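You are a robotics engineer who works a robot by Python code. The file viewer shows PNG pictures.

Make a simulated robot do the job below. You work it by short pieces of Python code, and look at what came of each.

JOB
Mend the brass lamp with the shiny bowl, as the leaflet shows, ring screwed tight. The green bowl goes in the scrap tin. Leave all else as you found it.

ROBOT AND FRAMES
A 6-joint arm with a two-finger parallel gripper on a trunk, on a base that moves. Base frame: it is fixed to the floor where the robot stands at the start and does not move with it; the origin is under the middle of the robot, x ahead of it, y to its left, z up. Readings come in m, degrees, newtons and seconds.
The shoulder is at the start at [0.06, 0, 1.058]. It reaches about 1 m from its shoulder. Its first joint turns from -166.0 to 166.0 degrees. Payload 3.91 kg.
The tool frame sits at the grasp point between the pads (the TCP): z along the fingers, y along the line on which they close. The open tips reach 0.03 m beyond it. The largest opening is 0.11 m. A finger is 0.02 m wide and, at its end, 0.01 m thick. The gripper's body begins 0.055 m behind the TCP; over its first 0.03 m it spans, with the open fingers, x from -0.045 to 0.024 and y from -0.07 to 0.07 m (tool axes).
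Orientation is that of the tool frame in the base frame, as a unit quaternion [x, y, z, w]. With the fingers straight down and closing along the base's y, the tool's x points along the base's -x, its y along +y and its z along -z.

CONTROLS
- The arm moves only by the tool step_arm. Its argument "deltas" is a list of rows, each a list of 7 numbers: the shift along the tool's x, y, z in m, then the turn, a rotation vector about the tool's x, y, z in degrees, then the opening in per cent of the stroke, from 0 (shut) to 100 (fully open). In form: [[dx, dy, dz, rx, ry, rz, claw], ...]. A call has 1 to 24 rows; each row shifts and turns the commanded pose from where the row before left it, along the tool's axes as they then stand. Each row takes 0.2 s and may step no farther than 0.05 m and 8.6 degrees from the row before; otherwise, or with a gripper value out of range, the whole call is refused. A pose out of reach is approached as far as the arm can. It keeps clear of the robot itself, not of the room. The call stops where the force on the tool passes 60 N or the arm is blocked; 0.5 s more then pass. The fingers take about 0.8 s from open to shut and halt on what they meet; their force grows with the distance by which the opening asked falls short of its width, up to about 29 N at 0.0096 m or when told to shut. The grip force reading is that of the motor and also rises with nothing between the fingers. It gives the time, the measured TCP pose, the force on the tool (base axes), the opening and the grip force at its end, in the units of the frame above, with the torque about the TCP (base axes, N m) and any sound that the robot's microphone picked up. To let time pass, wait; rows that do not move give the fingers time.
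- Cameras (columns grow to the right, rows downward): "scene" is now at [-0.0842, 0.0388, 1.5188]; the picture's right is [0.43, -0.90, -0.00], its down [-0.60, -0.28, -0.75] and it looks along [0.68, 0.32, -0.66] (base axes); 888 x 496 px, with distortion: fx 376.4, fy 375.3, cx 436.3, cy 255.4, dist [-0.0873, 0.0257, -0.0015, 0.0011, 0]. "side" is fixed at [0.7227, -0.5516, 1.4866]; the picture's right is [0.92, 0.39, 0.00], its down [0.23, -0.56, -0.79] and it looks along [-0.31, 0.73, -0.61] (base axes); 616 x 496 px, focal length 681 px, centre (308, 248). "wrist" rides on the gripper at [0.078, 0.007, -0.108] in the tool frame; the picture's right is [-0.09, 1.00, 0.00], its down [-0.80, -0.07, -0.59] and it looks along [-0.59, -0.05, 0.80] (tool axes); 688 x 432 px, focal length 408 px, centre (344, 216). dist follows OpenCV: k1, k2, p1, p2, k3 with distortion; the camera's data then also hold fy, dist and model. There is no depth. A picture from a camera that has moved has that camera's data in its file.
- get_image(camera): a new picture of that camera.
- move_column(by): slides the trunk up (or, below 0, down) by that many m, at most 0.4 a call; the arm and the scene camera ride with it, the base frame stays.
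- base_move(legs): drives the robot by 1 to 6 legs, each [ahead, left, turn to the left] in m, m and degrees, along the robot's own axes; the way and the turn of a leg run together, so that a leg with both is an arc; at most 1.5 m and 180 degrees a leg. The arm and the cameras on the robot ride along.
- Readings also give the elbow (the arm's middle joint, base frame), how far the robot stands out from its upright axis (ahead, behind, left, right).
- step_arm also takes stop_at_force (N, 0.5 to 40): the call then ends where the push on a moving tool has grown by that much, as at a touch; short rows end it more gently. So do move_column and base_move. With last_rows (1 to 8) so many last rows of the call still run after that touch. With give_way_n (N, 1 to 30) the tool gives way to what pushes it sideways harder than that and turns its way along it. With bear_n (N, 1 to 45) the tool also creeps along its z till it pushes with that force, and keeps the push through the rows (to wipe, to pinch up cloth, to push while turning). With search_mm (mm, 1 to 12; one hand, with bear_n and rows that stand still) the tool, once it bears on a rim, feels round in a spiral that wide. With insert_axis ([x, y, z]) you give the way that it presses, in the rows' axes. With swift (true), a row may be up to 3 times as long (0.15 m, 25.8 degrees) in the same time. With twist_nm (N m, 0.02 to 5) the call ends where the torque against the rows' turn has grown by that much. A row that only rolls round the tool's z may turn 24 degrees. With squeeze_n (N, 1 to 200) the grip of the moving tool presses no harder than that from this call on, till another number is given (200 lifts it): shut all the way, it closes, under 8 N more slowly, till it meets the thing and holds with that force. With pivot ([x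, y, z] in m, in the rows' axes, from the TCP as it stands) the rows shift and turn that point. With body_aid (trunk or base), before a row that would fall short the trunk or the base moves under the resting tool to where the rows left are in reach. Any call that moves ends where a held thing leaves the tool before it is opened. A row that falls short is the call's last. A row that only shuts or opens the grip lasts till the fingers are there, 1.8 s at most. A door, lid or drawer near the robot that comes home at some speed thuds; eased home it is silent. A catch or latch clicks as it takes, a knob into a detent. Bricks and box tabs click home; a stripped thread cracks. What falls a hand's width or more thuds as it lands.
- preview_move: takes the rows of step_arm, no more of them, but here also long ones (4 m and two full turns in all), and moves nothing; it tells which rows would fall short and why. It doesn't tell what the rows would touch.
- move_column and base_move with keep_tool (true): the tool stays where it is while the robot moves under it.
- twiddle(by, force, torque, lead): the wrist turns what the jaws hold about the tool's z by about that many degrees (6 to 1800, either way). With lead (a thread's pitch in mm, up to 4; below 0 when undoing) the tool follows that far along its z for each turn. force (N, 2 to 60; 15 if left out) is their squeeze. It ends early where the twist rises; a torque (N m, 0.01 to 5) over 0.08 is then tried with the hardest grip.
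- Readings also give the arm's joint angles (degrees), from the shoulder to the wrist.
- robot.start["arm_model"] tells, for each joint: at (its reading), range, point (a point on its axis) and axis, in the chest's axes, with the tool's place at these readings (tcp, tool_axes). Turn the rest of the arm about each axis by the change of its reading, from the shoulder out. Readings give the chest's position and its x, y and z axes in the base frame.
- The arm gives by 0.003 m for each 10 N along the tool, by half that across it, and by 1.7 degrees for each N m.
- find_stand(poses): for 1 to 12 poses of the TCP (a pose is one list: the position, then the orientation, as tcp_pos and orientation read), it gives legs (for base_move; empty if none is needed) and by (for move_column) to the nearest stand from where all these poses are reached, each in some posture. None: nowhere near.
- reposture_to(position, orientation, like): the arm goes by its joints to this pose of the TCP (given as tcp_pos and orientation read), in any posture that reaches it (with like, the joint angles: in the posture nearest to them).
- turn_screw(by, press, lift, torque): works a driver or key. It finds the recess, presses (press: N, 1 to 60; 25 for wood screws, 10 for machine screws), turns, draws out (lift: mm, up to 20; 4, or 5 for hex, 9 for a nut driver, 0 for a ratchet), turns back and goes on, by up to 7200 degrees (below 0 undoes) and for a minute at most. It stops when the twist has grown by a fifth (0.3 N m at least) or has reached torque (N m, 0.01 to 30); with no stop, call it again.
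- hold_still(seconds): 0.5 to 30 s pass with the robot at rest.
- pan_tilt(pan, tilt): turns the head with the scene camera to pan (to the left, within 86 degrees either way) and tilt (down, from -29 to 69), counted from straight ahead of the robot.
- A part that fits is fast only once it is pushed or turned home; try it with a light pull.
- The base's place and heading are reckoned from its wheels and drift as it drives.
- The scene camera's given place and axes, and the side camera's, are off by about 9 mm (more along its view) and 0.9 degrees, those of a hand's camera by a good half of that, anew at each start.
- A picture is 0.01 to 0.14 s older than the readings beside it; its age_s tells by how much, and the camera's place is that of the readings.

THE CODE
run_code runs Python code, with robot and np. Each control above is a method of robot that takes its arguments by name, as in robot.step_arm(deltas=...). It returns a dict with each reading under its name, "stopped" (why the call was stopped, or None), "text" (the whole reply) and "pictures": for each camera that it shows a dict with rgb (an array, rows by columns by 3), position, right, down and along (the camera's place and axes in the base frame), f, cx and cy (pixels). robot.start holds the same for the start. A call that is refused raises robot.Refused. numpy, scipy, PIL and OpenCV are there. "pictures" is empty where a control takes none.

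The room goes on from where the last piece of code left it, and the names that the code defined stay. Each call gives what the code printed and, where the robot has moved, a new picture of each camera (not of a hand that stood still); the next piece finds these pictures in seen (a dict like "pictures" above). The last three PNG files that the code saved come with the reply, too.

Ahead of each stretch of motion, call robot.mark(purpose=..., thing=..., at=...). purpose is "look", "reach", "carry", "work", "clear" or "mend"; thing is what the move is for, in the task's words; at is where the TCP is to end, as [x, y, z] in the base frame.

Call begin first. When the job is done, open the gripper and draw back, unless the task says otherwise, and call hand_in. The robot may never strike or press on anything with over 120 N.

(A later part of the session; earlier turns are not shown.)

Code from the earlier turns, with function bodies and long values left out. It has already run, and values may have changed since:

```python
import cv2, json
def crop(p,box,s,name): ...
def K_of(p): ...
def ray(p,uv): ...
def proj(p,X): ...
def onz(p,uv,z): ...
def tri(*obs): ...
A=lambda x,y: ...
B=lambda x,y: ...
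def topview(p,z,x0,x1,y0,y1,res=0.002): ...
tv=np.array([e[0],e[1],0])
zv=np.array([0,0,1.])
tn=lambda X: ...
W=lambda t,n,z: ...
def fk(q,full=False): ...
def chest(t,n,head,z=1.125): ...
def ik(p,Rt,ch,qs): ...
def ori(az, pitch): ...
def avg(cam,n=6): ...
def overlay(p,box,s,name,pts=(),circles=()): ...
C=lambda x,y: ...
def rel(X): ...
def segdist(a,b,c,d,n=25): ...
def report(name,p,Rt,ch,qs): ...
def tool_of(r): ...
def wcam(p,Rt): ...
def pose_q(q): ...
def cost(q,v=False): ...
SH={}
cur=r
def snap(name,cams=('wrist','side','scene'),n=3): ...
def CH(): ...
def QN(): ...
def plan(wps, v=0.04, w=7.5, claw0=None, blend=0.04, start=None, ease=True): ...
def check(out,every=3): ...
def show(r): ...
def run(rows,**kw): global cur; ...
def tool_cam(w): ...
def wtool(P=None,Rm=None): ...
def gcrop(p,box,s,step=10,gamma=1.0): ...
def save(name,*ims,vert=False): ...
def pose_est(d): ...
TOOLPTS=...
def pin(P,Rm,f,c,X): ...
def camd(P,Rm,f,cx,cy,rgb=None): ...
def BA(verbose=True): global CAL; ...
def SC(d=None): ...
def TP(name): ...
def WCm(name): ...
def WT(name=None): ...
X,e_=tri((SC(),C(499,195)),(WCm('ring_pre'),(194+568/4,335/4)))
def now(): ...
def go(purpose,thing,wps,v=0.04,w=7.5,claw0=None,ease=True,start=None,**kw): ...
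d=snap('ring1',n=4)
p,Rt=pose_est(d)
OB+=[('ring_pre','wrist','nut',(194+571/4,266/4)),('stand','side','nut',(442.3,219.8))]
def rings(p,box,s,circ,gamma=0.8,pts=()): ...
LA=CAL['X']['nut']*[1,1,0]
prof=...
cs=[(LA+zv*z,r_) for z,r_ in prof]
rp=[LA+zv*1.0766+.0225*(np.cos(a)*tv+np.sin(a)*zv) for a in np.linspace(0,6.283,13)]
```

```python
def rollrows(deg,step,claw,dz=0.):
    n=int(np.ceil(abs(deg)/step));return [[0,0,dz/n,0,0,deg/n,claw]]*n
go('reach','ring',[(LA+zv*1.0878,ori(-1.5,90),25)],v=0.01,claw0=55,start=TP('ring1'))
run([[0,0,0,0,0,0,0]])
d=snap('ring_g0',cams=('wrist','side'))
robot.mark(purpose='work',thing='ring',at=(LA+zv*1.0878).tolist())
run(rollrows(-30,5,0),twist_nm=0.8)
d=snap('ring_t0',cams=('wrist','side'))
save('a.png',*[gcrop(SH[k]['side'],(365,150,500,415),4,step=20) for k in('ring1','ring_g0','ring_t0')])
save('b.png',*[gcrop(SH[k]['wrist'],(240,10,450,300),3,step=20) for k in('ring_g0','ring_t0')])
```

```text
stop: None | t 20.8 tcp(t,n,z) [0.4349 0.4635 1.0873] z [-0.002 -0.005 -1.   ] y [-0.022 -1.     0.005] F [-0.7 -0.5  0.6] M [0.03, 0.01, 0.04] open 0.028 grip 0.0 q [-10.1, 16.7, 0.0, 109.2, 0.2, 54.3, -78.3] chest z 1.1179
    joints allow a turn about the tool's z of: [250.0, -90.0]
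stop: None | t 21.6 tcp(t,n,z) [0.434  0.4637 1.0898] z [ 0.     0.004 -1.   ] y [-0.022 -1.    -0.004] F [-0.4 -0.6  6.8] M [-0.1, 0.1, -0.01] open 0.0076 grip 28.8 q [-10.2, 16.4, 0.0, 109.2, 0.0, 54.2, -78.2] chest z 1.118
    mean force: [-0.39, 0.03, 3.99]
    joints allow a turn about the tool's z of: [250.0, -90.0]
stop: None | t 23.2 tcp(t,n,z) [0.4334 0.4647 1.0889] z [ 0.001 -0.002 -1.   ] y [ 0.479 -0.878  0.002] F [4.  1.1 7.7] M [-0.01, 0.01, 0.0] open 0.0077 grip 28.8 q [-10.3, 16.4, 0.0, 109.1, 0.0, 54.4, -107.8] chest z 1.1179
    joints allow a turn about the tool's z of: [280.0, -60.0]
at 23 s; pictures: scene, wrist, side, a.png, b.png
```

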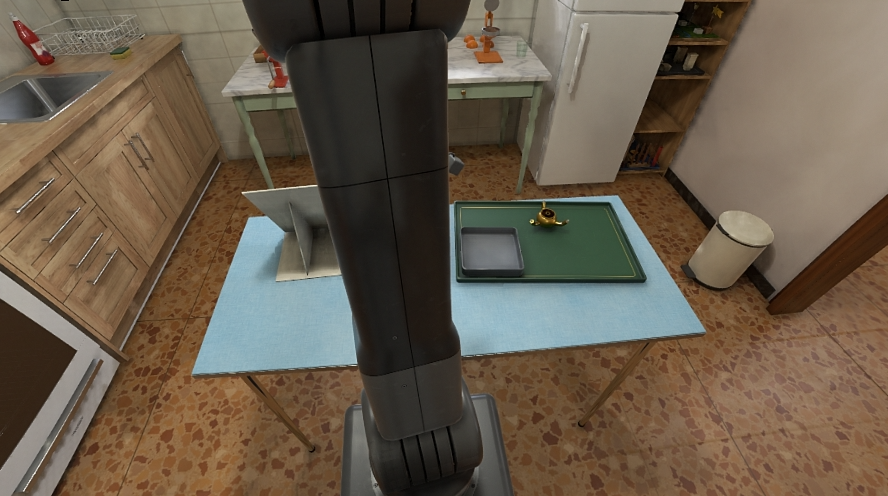

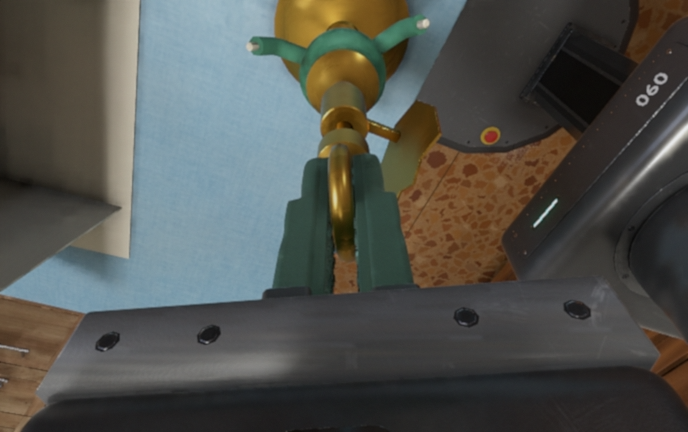

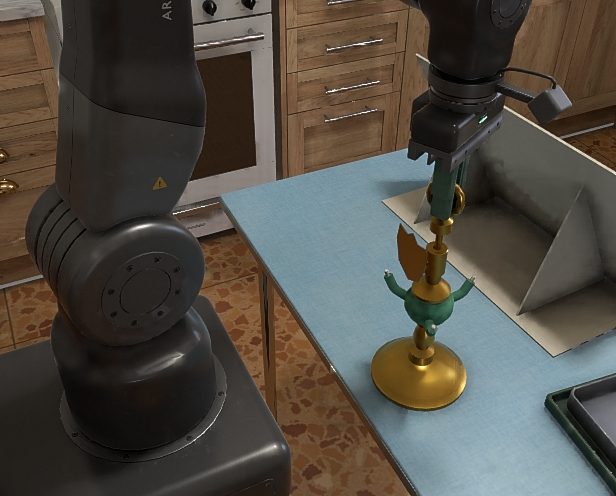

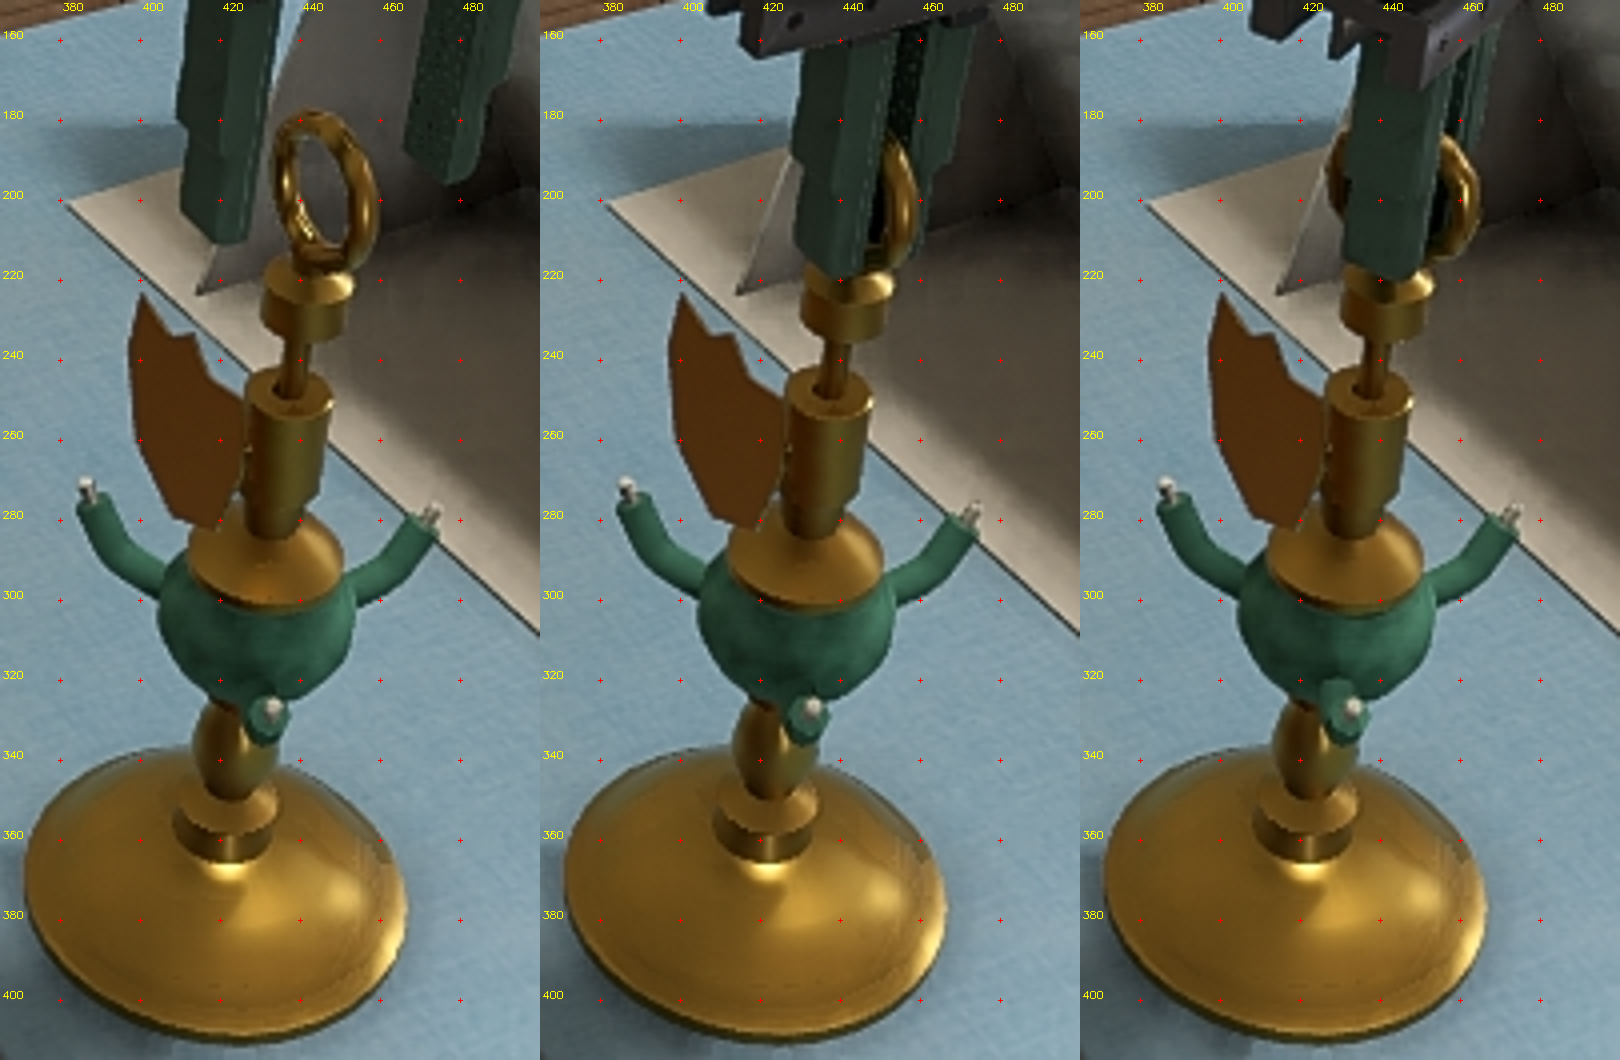

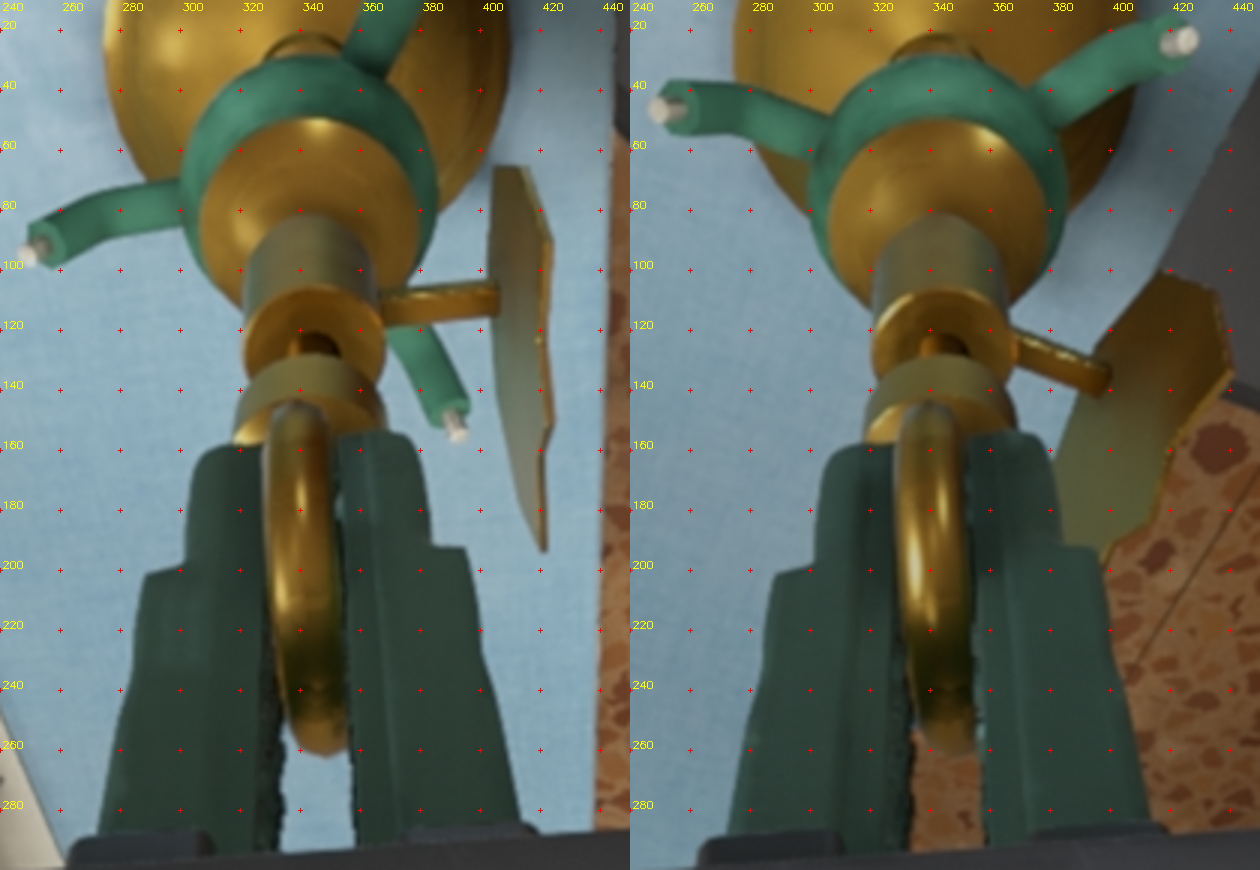

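```python
Z=lambda c:[0,0,0,0,0,0,c]
run(rollrows(-57,15,0,dz=-0.0025)+[Z(0)]*2)
d=snap('ring_t1',cams=('wrist','side'))
print(tn(pose_est(d)[0]))
save('a.png',*[gcrop(SH[k]['side'],(365,150,500,415),4,step=20) for k in('ring_g0','ring_t1')])
save('b.png',*[gcrop(SH[k]['wrist'],(240,10,450,300),3,step=20) for k in('ring_g0','ring_t1')])
```

```text
stop: None | t 24.4 tcp(t,n,z) [0.4333 0.4648 1.0883] z [ 0.  0. -1.] y [ 0.997 -0.081  0.   ] F [0.7 3.9 1.7] M [0.0, 0.01, -0.02] open 0.0077 grip 29.3 q [-10.3, 16.3, 0.0, 109.1, 0.0, 54.4, -164.6] chest z 1.1179
    mean force: [2.21, 2.74, 1.29]
    joints allow a turn about the tool's z of: [330.0, 0.0]
[0.4334 0.4646 1.0894]
at 24 s; pictures: scene, wrist, side, a.png, b.png
```

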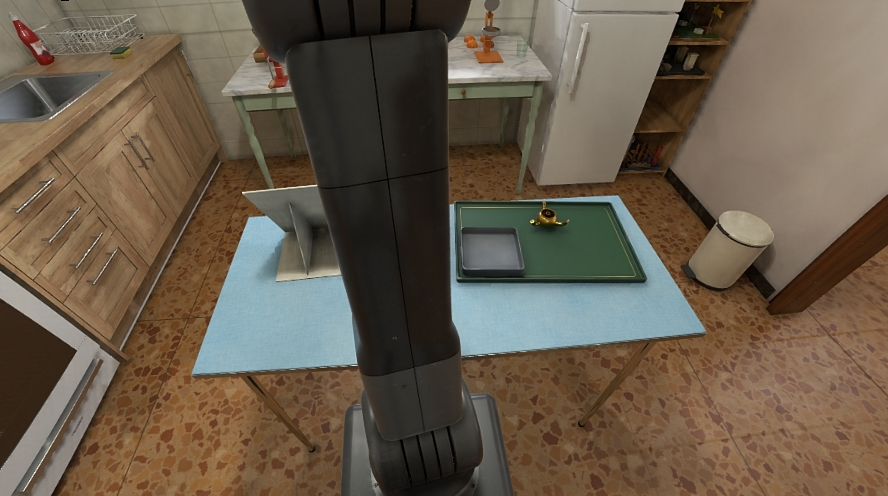

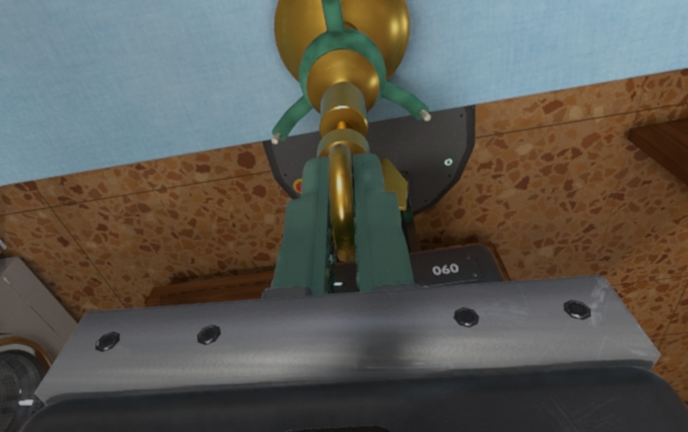

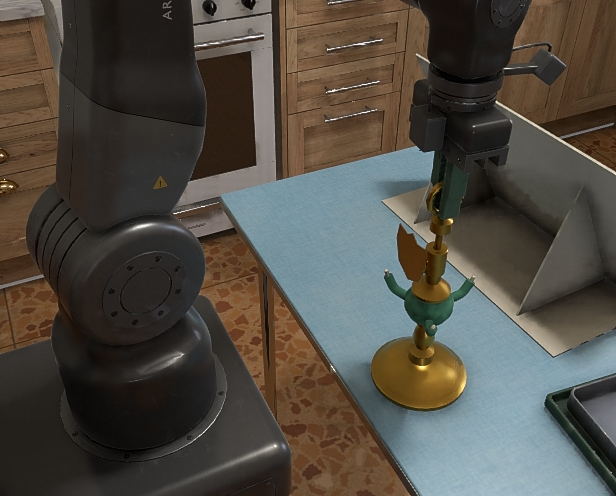

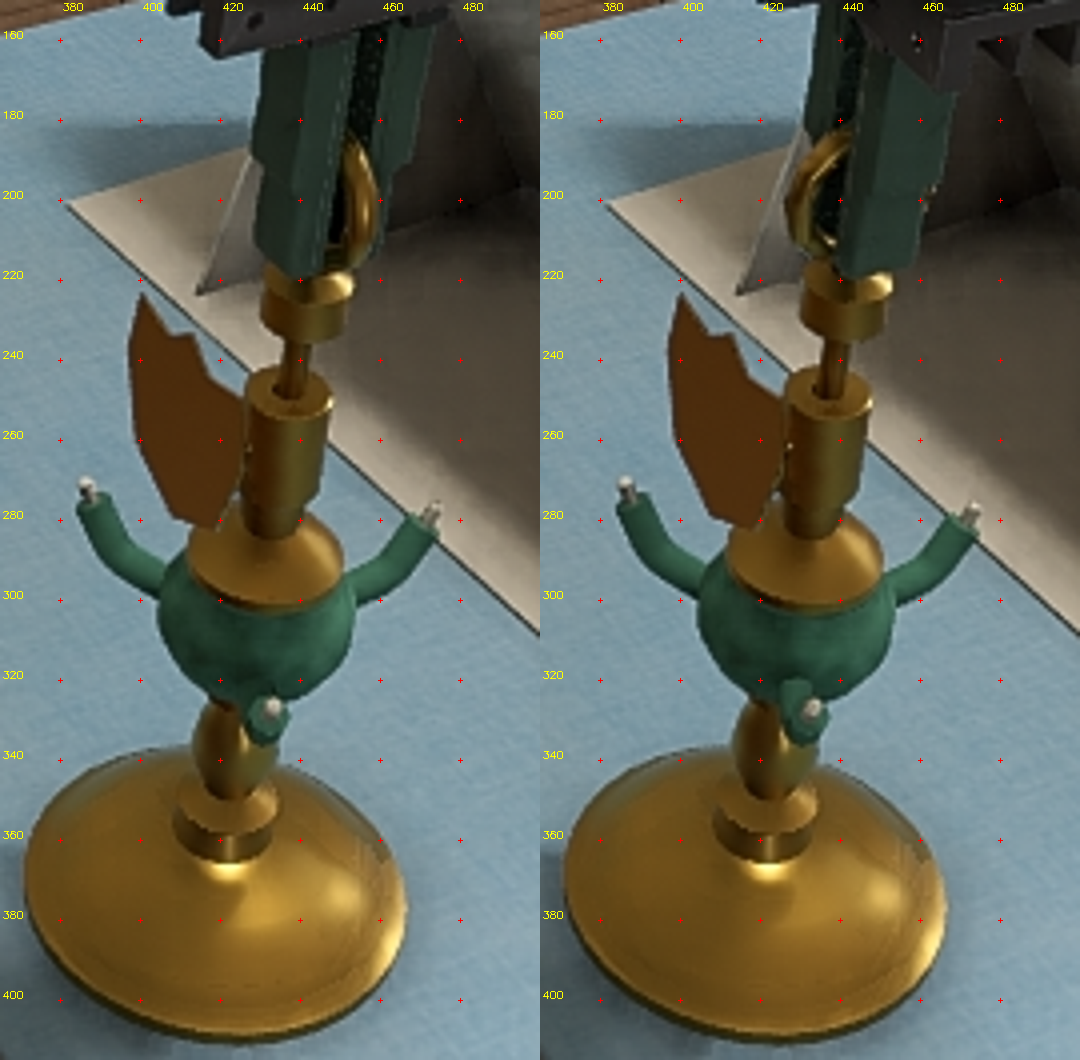

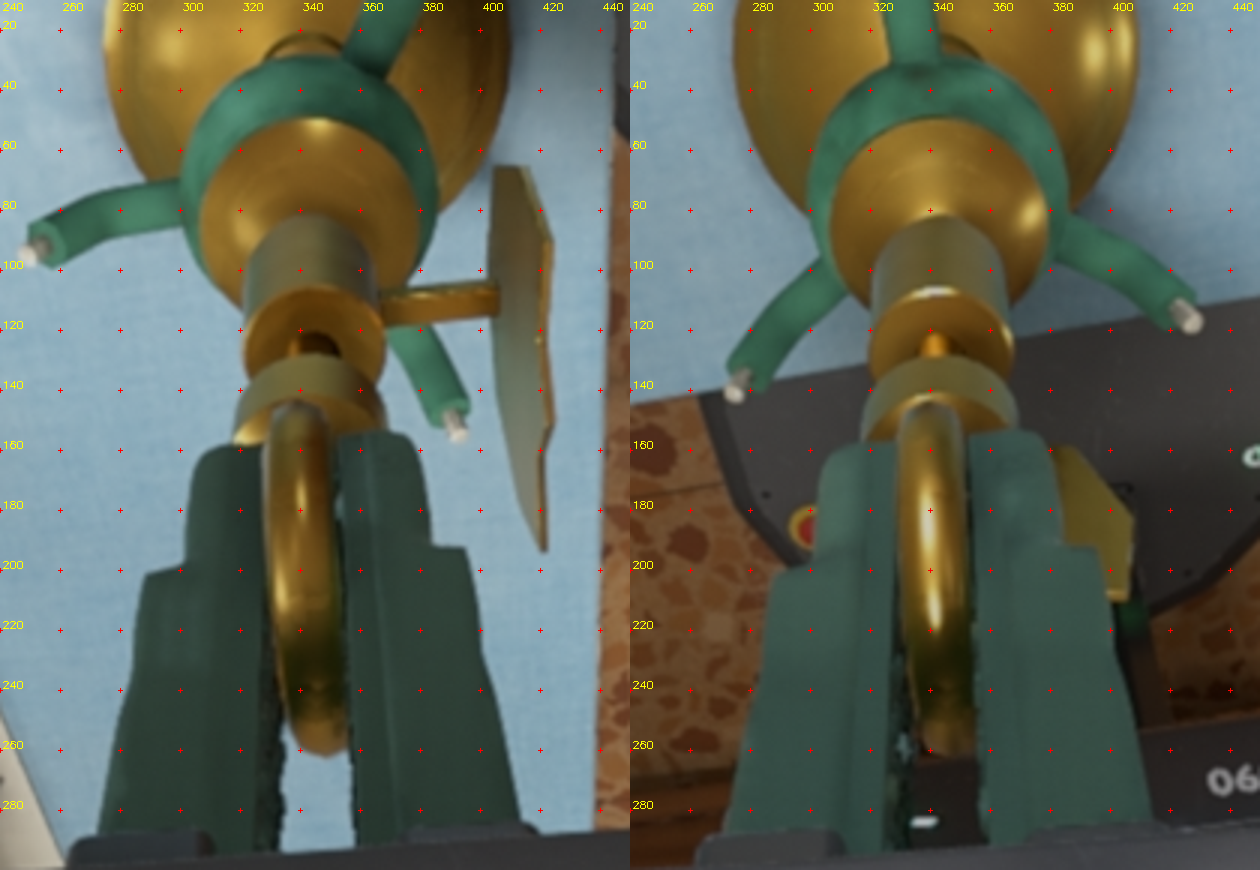

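```python
run([Z(52)])
d=snap('ring_o1',cams=('wrist','side'))
run(rollrows(180,22.5,52))
d=snap('ring_o2',cams=('wrist','side'))
for k in('ring_o1','ring_o2'): print(tn(pose_est(SH[k])[0]))
save('b.png',*[gcrop(SH[k]['wrist'],(280,90,410,280),6,step=10) for k in('ring_o1','ring_o2')])
```

```text
stop: None | t 25.6 tcp(t,n,z) [0.4336 0.462  1.0892] z [-0.001 -0.002 -1.   ] y [ 0.997 -0.083 -0.001] F [-0.1  0.6  1.2] M [0.03, 0.0, -0.02] open 0.0575 grip 0.0 q [-10.4, 16.3, 0.0, 109.1, 0.0, 54.6, -164.5] chest z 1.1179
    mean force: [1.12, 1.31, 0.26]
    joints allow a turn about the tool's z of: [330.0, 0.0]
stop: None | t 27.6 tcp(t,n,z) [0.4336 0.462  1.0884] z [ 0.004  0.    -1.   ] y [-0.997  0.081 -0.004] F [-0.3  0.  -1.1] M [0.02, 0.01, -0.04] open 0.0575 grip 0.0 q [-10.4, 16.3, 0.0, 109.3, -0.2, 54.4, 15.5] chest z 1.1179
    joints allow a turn about the tool's z of: [150.0, -180.0]
[0.4335 0.463  1.0899]
[0.4338 0.4631 1.089 ]
at 28 s; pictures: scene, wrist, side, b.png
```

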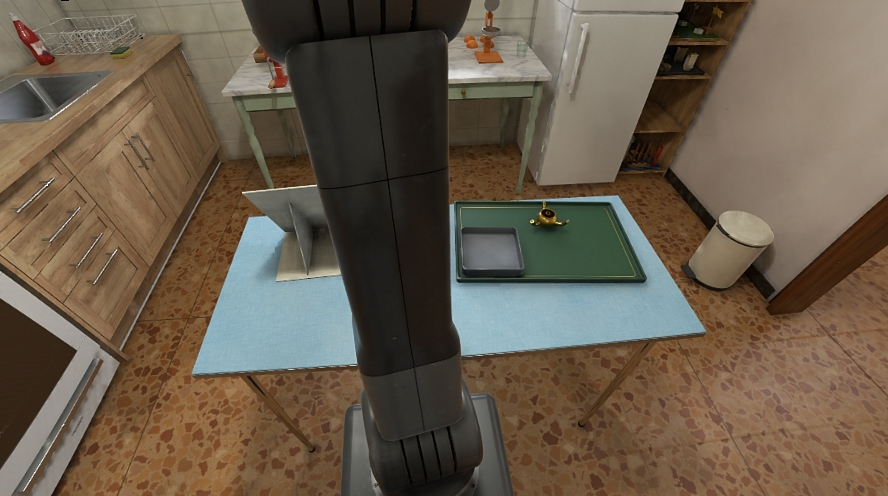

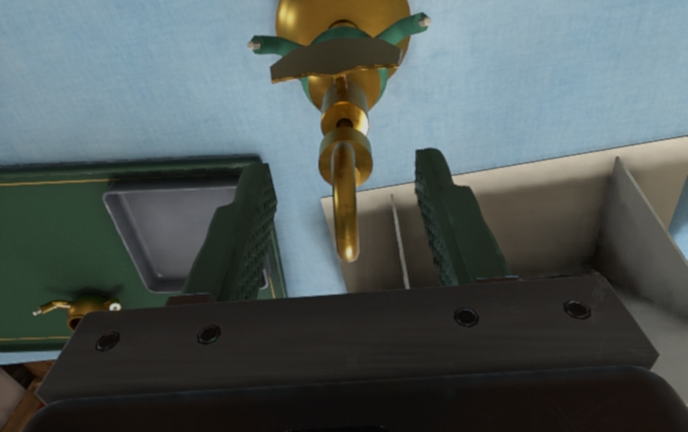

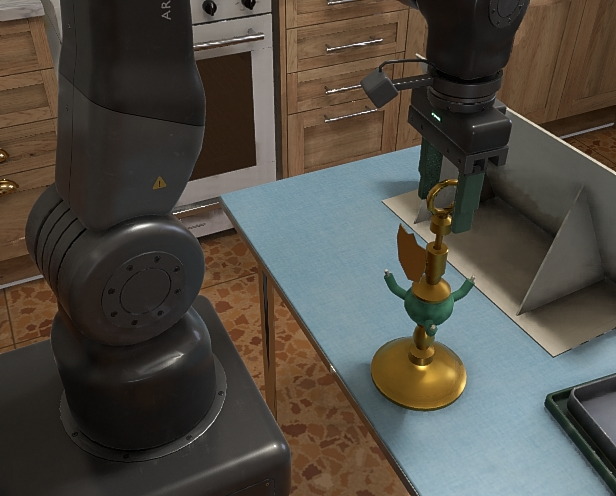

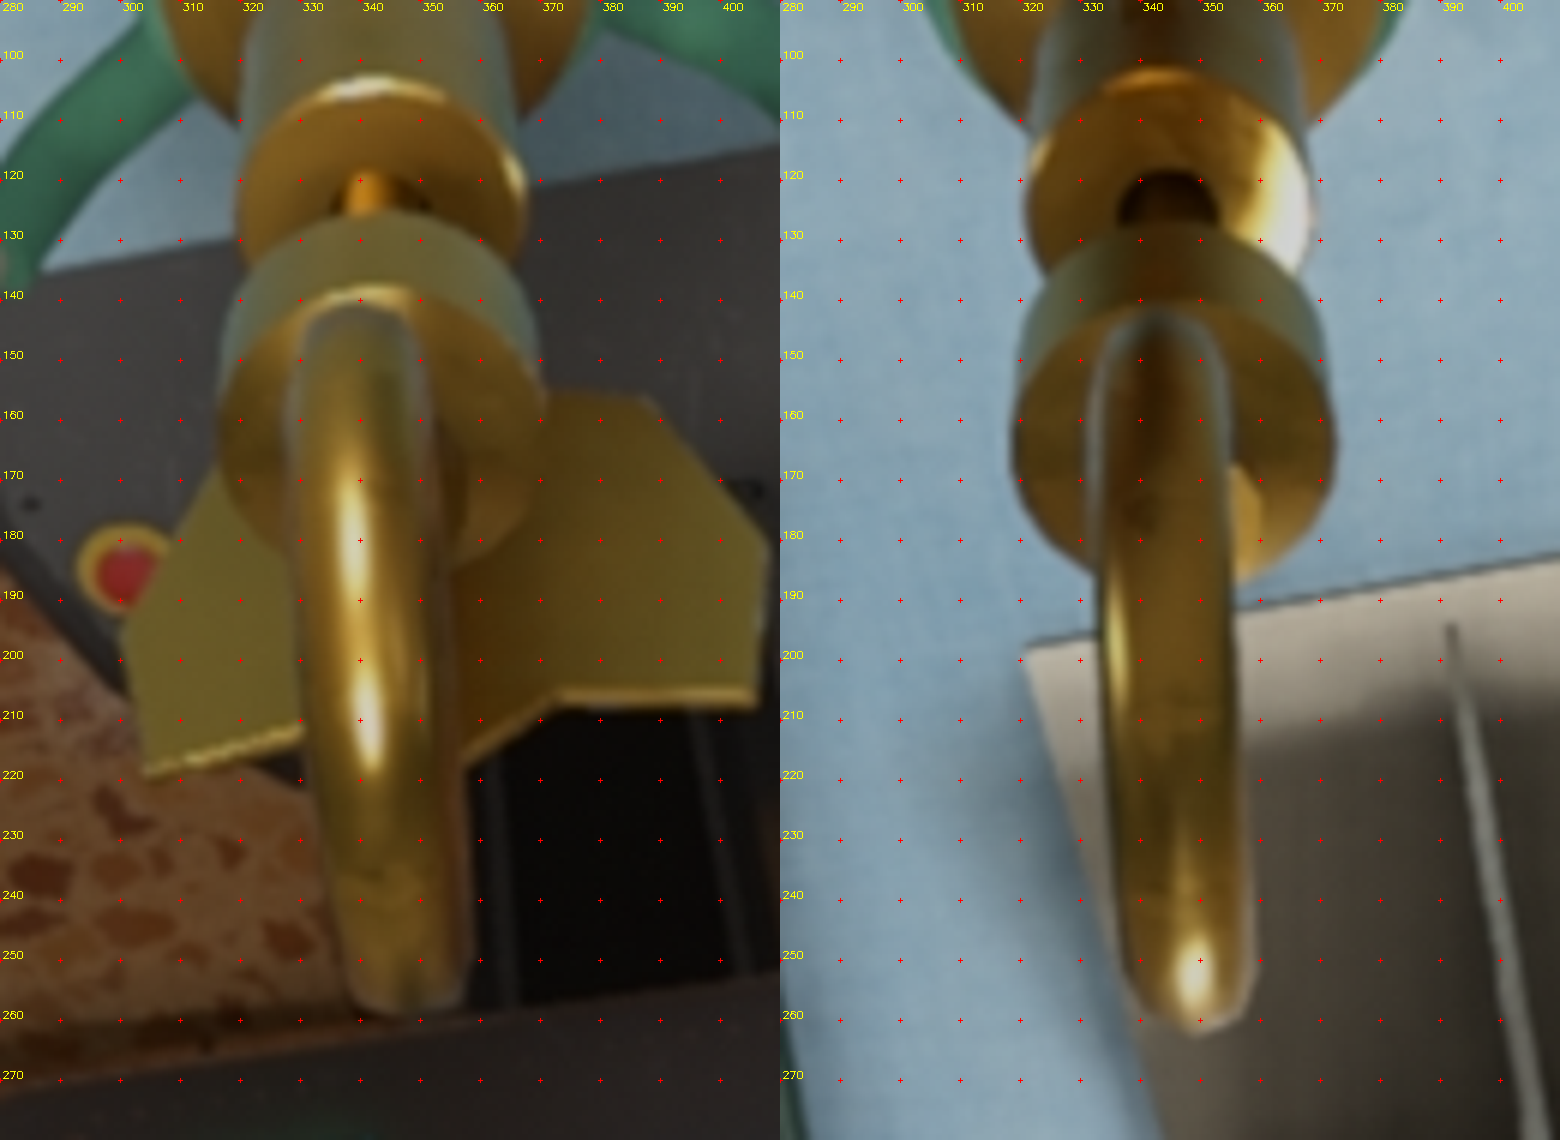

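```python
run([[0,0.0002,-0.0005,0,0,0,30],Z(0)])
run(rollrows(-180,18,0,dz=-0.0014)+[Z(0)]*3,twist_nm=0.5)
d=snap('ring_t2',cams=('wrist','side'))
print(tn(pose_est(d)[0]))
save('a.png',*[gcrop(SH[k]['side'],(410,170,480,290),8,step=10) for k in('ring_g0','ring_t1','ring_t2')])
```

```text
stop: None | t 28.8 tcp(t,n,z) [0.4329 0.4638 1.0894] z [ 0.002 -0.001 -1.   ] y [-0.997  0.081 -0.002] F [-0.9 -0.5  0. ] M [0.06, 0.13, -0.05] open 0.0076 grip 29.0 q [-10.4, 16.3, 0.0, 109.1, -0.1, 54.6, 15.4] chest z 1.1179
    joints allow a turn about the tool's z of: [150.0, -180.0]
stop: None | t 31.5 tcp(t,n,z) [0.433  0.4637 1.0899] z [-0.001 -0.002 -1.   ] y [ 0.997 -0.079 -0.001] F [ 0.8 -1.2  0.5] M [0.01, 0.0, 0.04] open 0.0076 grip 29.0 q [-10.4, 16.3, 0.0, 109.0, 0.0, 54.7, -164.8] chest z 1.1179
    mean force: [-0.49, -1.0, 0.22]
    joints allow a turn about the tool's z of: [330.0, 0.0]
[0.4333 0.4639 1.09  ]
at 32 s; pictures: scene, wrist, side, a.png
```

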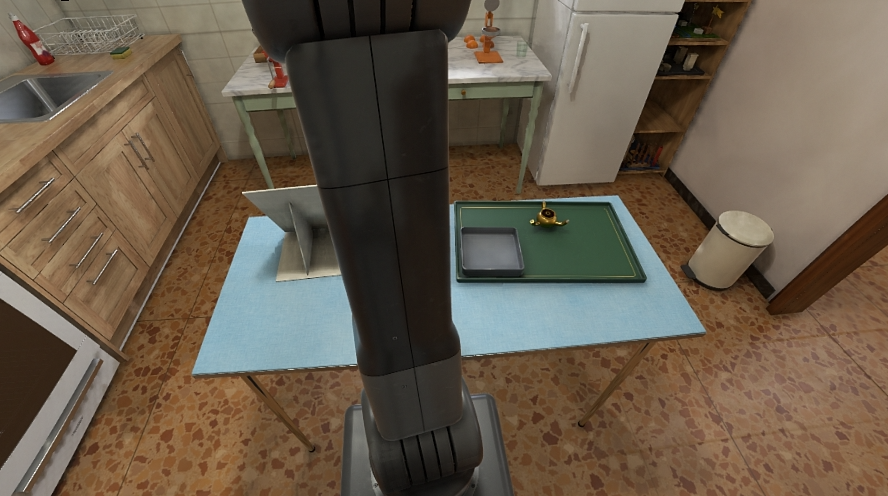

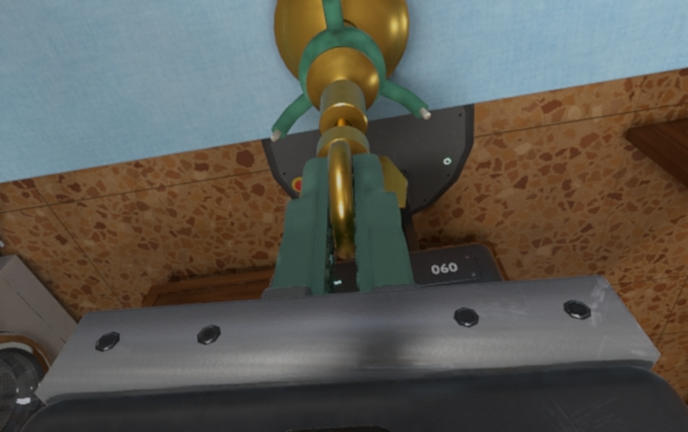

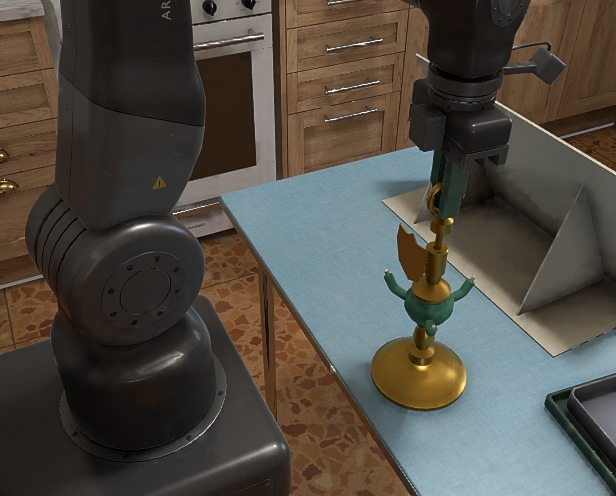

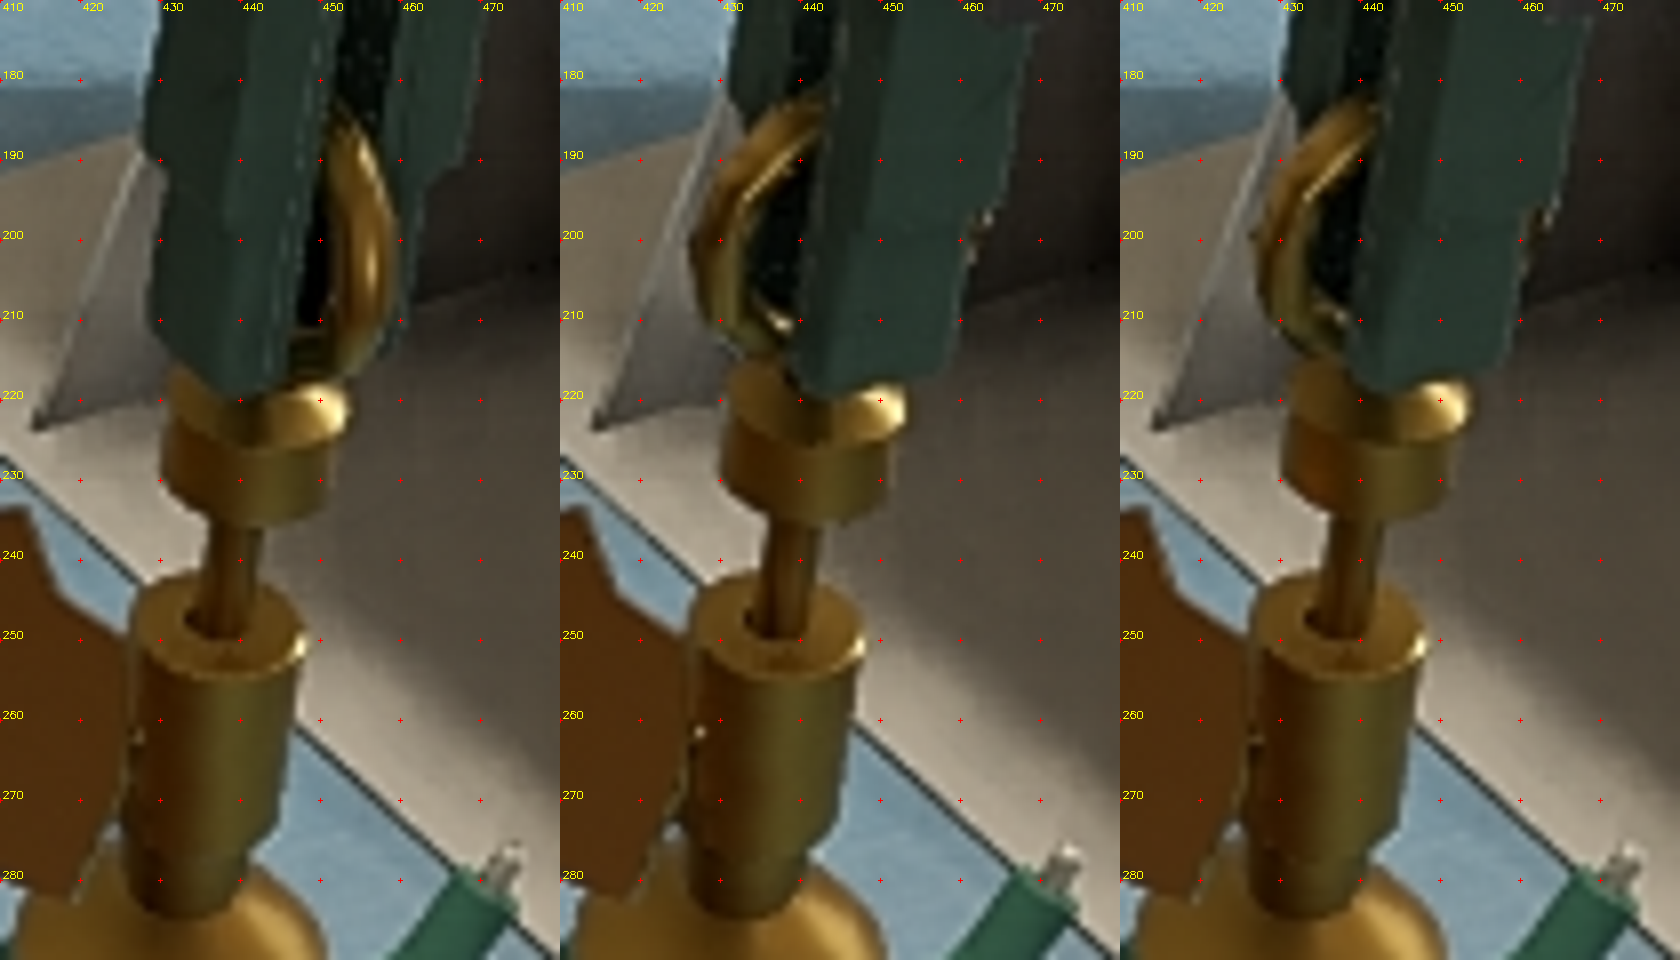

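```python
run([[0,0,-0.001,0,0,0,0]]*2+[Z(0)]*3,stop_at_force=4)
d=snap('ring_p2',cams=('wrist','side'))
print(tn(pose_est(d)[0]))
save('a.png',*[gcrop(SH[k]['side'],(410,170,480,290),8,step=10) for k in('ring_t2','ring_p2')])
```

```text
stop: stopped in row 4: the force on the tool changed by as much as was asked; the commanded pose now lies on the row's line, as far along as the tool got | t 32.8 tcp(t,n,z) [0.433  0.4637 1.0899] z [-0.001 -0.002 -1.   ] y [ 0.997 -0.079 -0.001] F [0.4 0.6 0.3] M [0.01, -0.02, 0.02] open 0.0076 grip 29.0 q [-10.4, 16.3, 0.0, 109.1, 0.0, 54.7, -164.7] chest z 1.118
    mean force: [-2.46, -0.01, -3.79]
    joints allow a turn about the tool's z of: [330.0, 0.0]
    stopped in row 4: the force on the tool changed by as much as was asked; the commanded pose now lies on the row's line, as far along as the tool got
[0.4334 0.4636 1.0899]
at 33 s; pictures: scene, wrist, side, a.png
```

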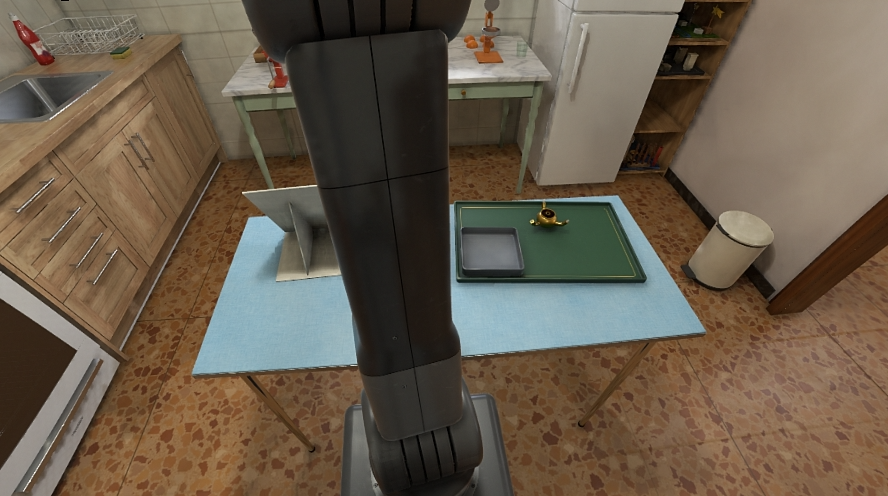

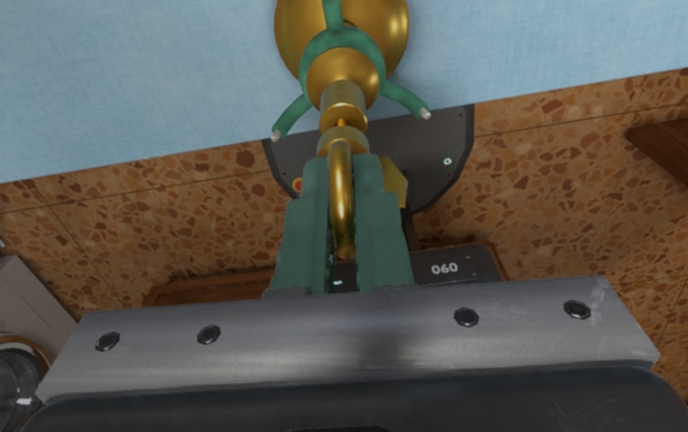

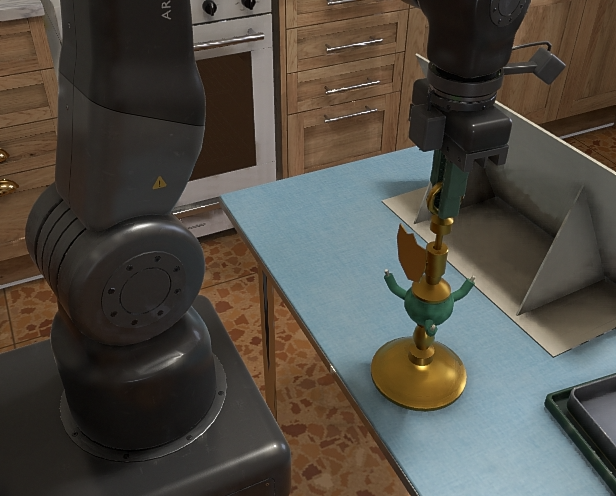

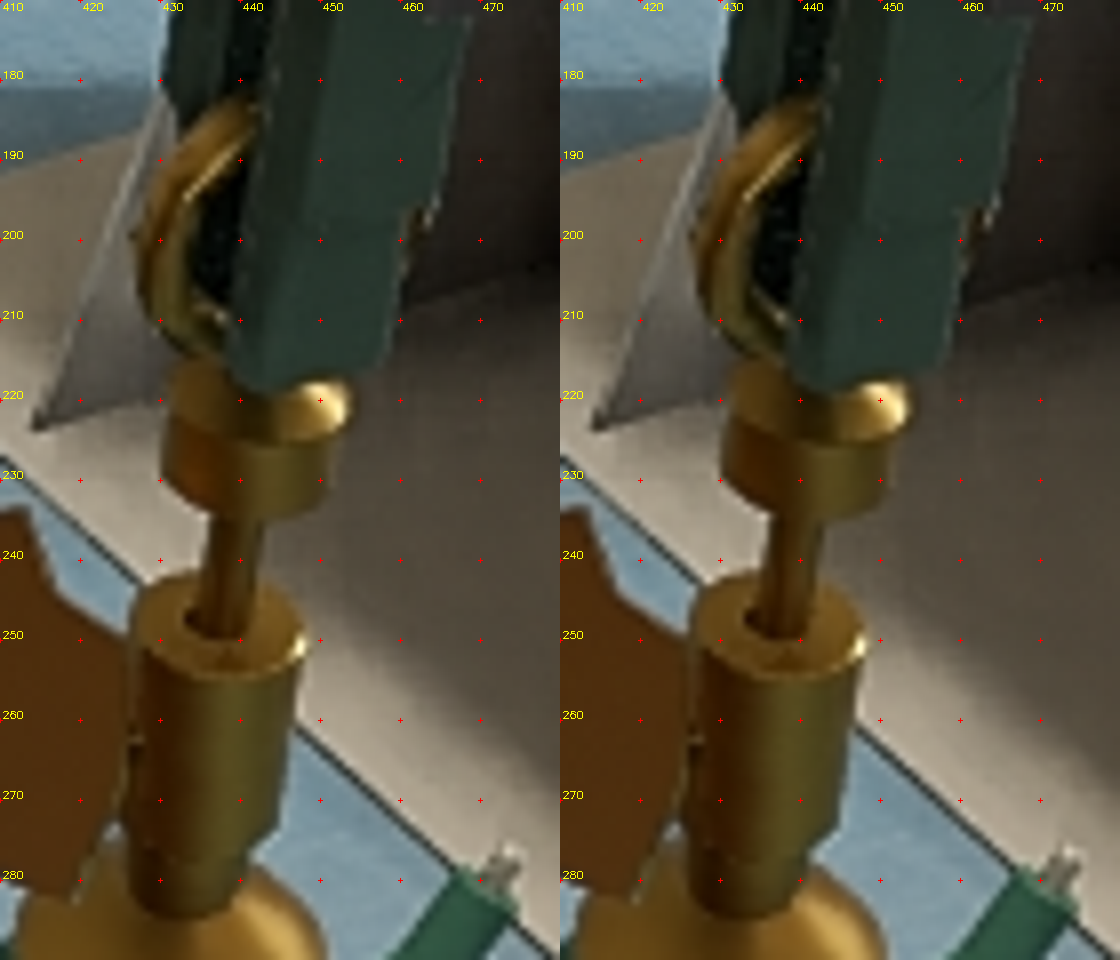

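```python
turned=267
def undo_stroke():
    global turned
    run([Z(52)]+rollrows(180,22.5,52)+[Z(0)])
    run(rollrows(-180,22.5,0,dz=-0.0006),twist_nm=0.5)
    if cur['stopped']: return 'odd'
    turned+=180
    run([[0,0,-0.0015,0,0,0,0]]*2+[Z(0)]*2,stop_at_force=4)
    print('turned',turned,tn(now()[0]))
    return 'held' if cur['stopped'] else 'free'
for i in range(2):
    s_=undo_stroke();print(s_)
    if s_!='held': break
d=snap('ring_p3',cams=('wrist','side'))
save('a.png',*[gcrop(SH[k]['side'],(410,170,480,290),8,step=10) for k in('ring_g0','ring_p3')])
```

```text
stop: None | t 36.8 tcp(t,n,z) [0.4336 0.4613 1.0894] z [ 0.001 -0.003 -1.   ] y [-0.997  0.081 -0.001] F [ 0.6 -0.5  0.2] M [0.03, -0.01, 0.0] open 0.0076 grip 28.5 q [-10.5, 16.2, 0.0, 109.2, -0.1, 54.8, 15.6] chest z 1.1179
    joints allow a turn about the tool's z of: [150.0, -180.0]
stop: None | t 38.9 tcp(t,n,z) [0.4326 0.4642 1.0909] z [-0.     0.004 -1.   ] y [ 0.997 -0.077 -0.   ] F [ 0.5  1.8 -2.3] M [0.03, 0.02, -0.03] open 0.0075 grip 28.6 q [-10.4, 16.2, 0.0, 109.0, -0.1, 54.6, -164.7] chest z 1.1179
    joints allow a turn about the tool's z of: [330.0, 0.0]
stop: stopped in row 3: the force on the tool changed by as much as was asked; the commanded pose now lies on the row's line, as far along as the tool got | t 39.9 tcp(t,n,z) [0.4326 0.4642 1.0909] z [-0.     0.004 -1.   ] y [ 0.997 -0.079 -0.   ] F [0.9 2.2 1.1] M [0.03, 0.0, 0.01] open 0.0075 grip 28.9 q [-10.4, 16.2, 0.0, 109.0, -0.1, 54.6, -164.7] chest z 1.118
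    joints allow a turn about the tool's z of: [330.0, 0.0]
    stopped in row 3: the force on the tool changed by as much as was asked; the commanded pose now lies on the row's line, as far along as the tool got
turned 447 [0.433  0.4644 1.0915]
held
stop: None | t 43.9 tcp(t,n,z) [0.433  0.4637 1.0899] z [ 0.  0. -1.] y [-0.997  0.081  0.   ] F [-1.1  0.9 -0.1] M [0.09, 0.03, 0.01] open 0.0078 grip 28.6 q [-10.4, 16.2, 0.0, 109.1, -0.2, 54.6, 15.6] chest z 1.1179
    joints allow a turn about the tool's z of: [150.0, -180.0]
stop: None | t 46.0 tcp(t,n,z) [0.4336 0.4642 1.0903] z [-0.002 -0.004 -1.   ] y [ 0.997 -0.073 -0.001] F [-1.2 -3.7 -4.6] M [-0.16, 0.23, -0.02] open 0.0078 grip 28.7 q [-10.1, 16.3, 0.0, 108.8, 0.2, 55.0, -165.5] chest z 1.1178
    joints allow a turn about the tool's z of: [330.0, 0.0]
stop: stopped in row 3: the force on the tool changed by as much as was asked; the commanded pose now lies on the row's line, as far along as the tool got | t 47.0 tcp(t,n,z) [0.4333 0.4638 1.0901] z [-0.001 -0.002 -1.   ] y [ 0.997 -0.071 -0.001] F [-1.5  0.9  0.3] M [0.0, -0.04, 0.05] open 0.0078 grip 28.9 q [-10.3, 16.2, 0.0, 109.0, 0.1, 54.8, -165.4] chest z 1.118
    joints allow a turn about the tool's z of: [330.0, 0.0]
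    stopped in row 3: the force on the tool changed by as much as was asked; the commanded pose now lies on the row's line, as far along as the tool got
turned 627 [0.4336 0.4637 1.0904]
held
at 47 s; pictures: scene, wrist, side, a.png
```

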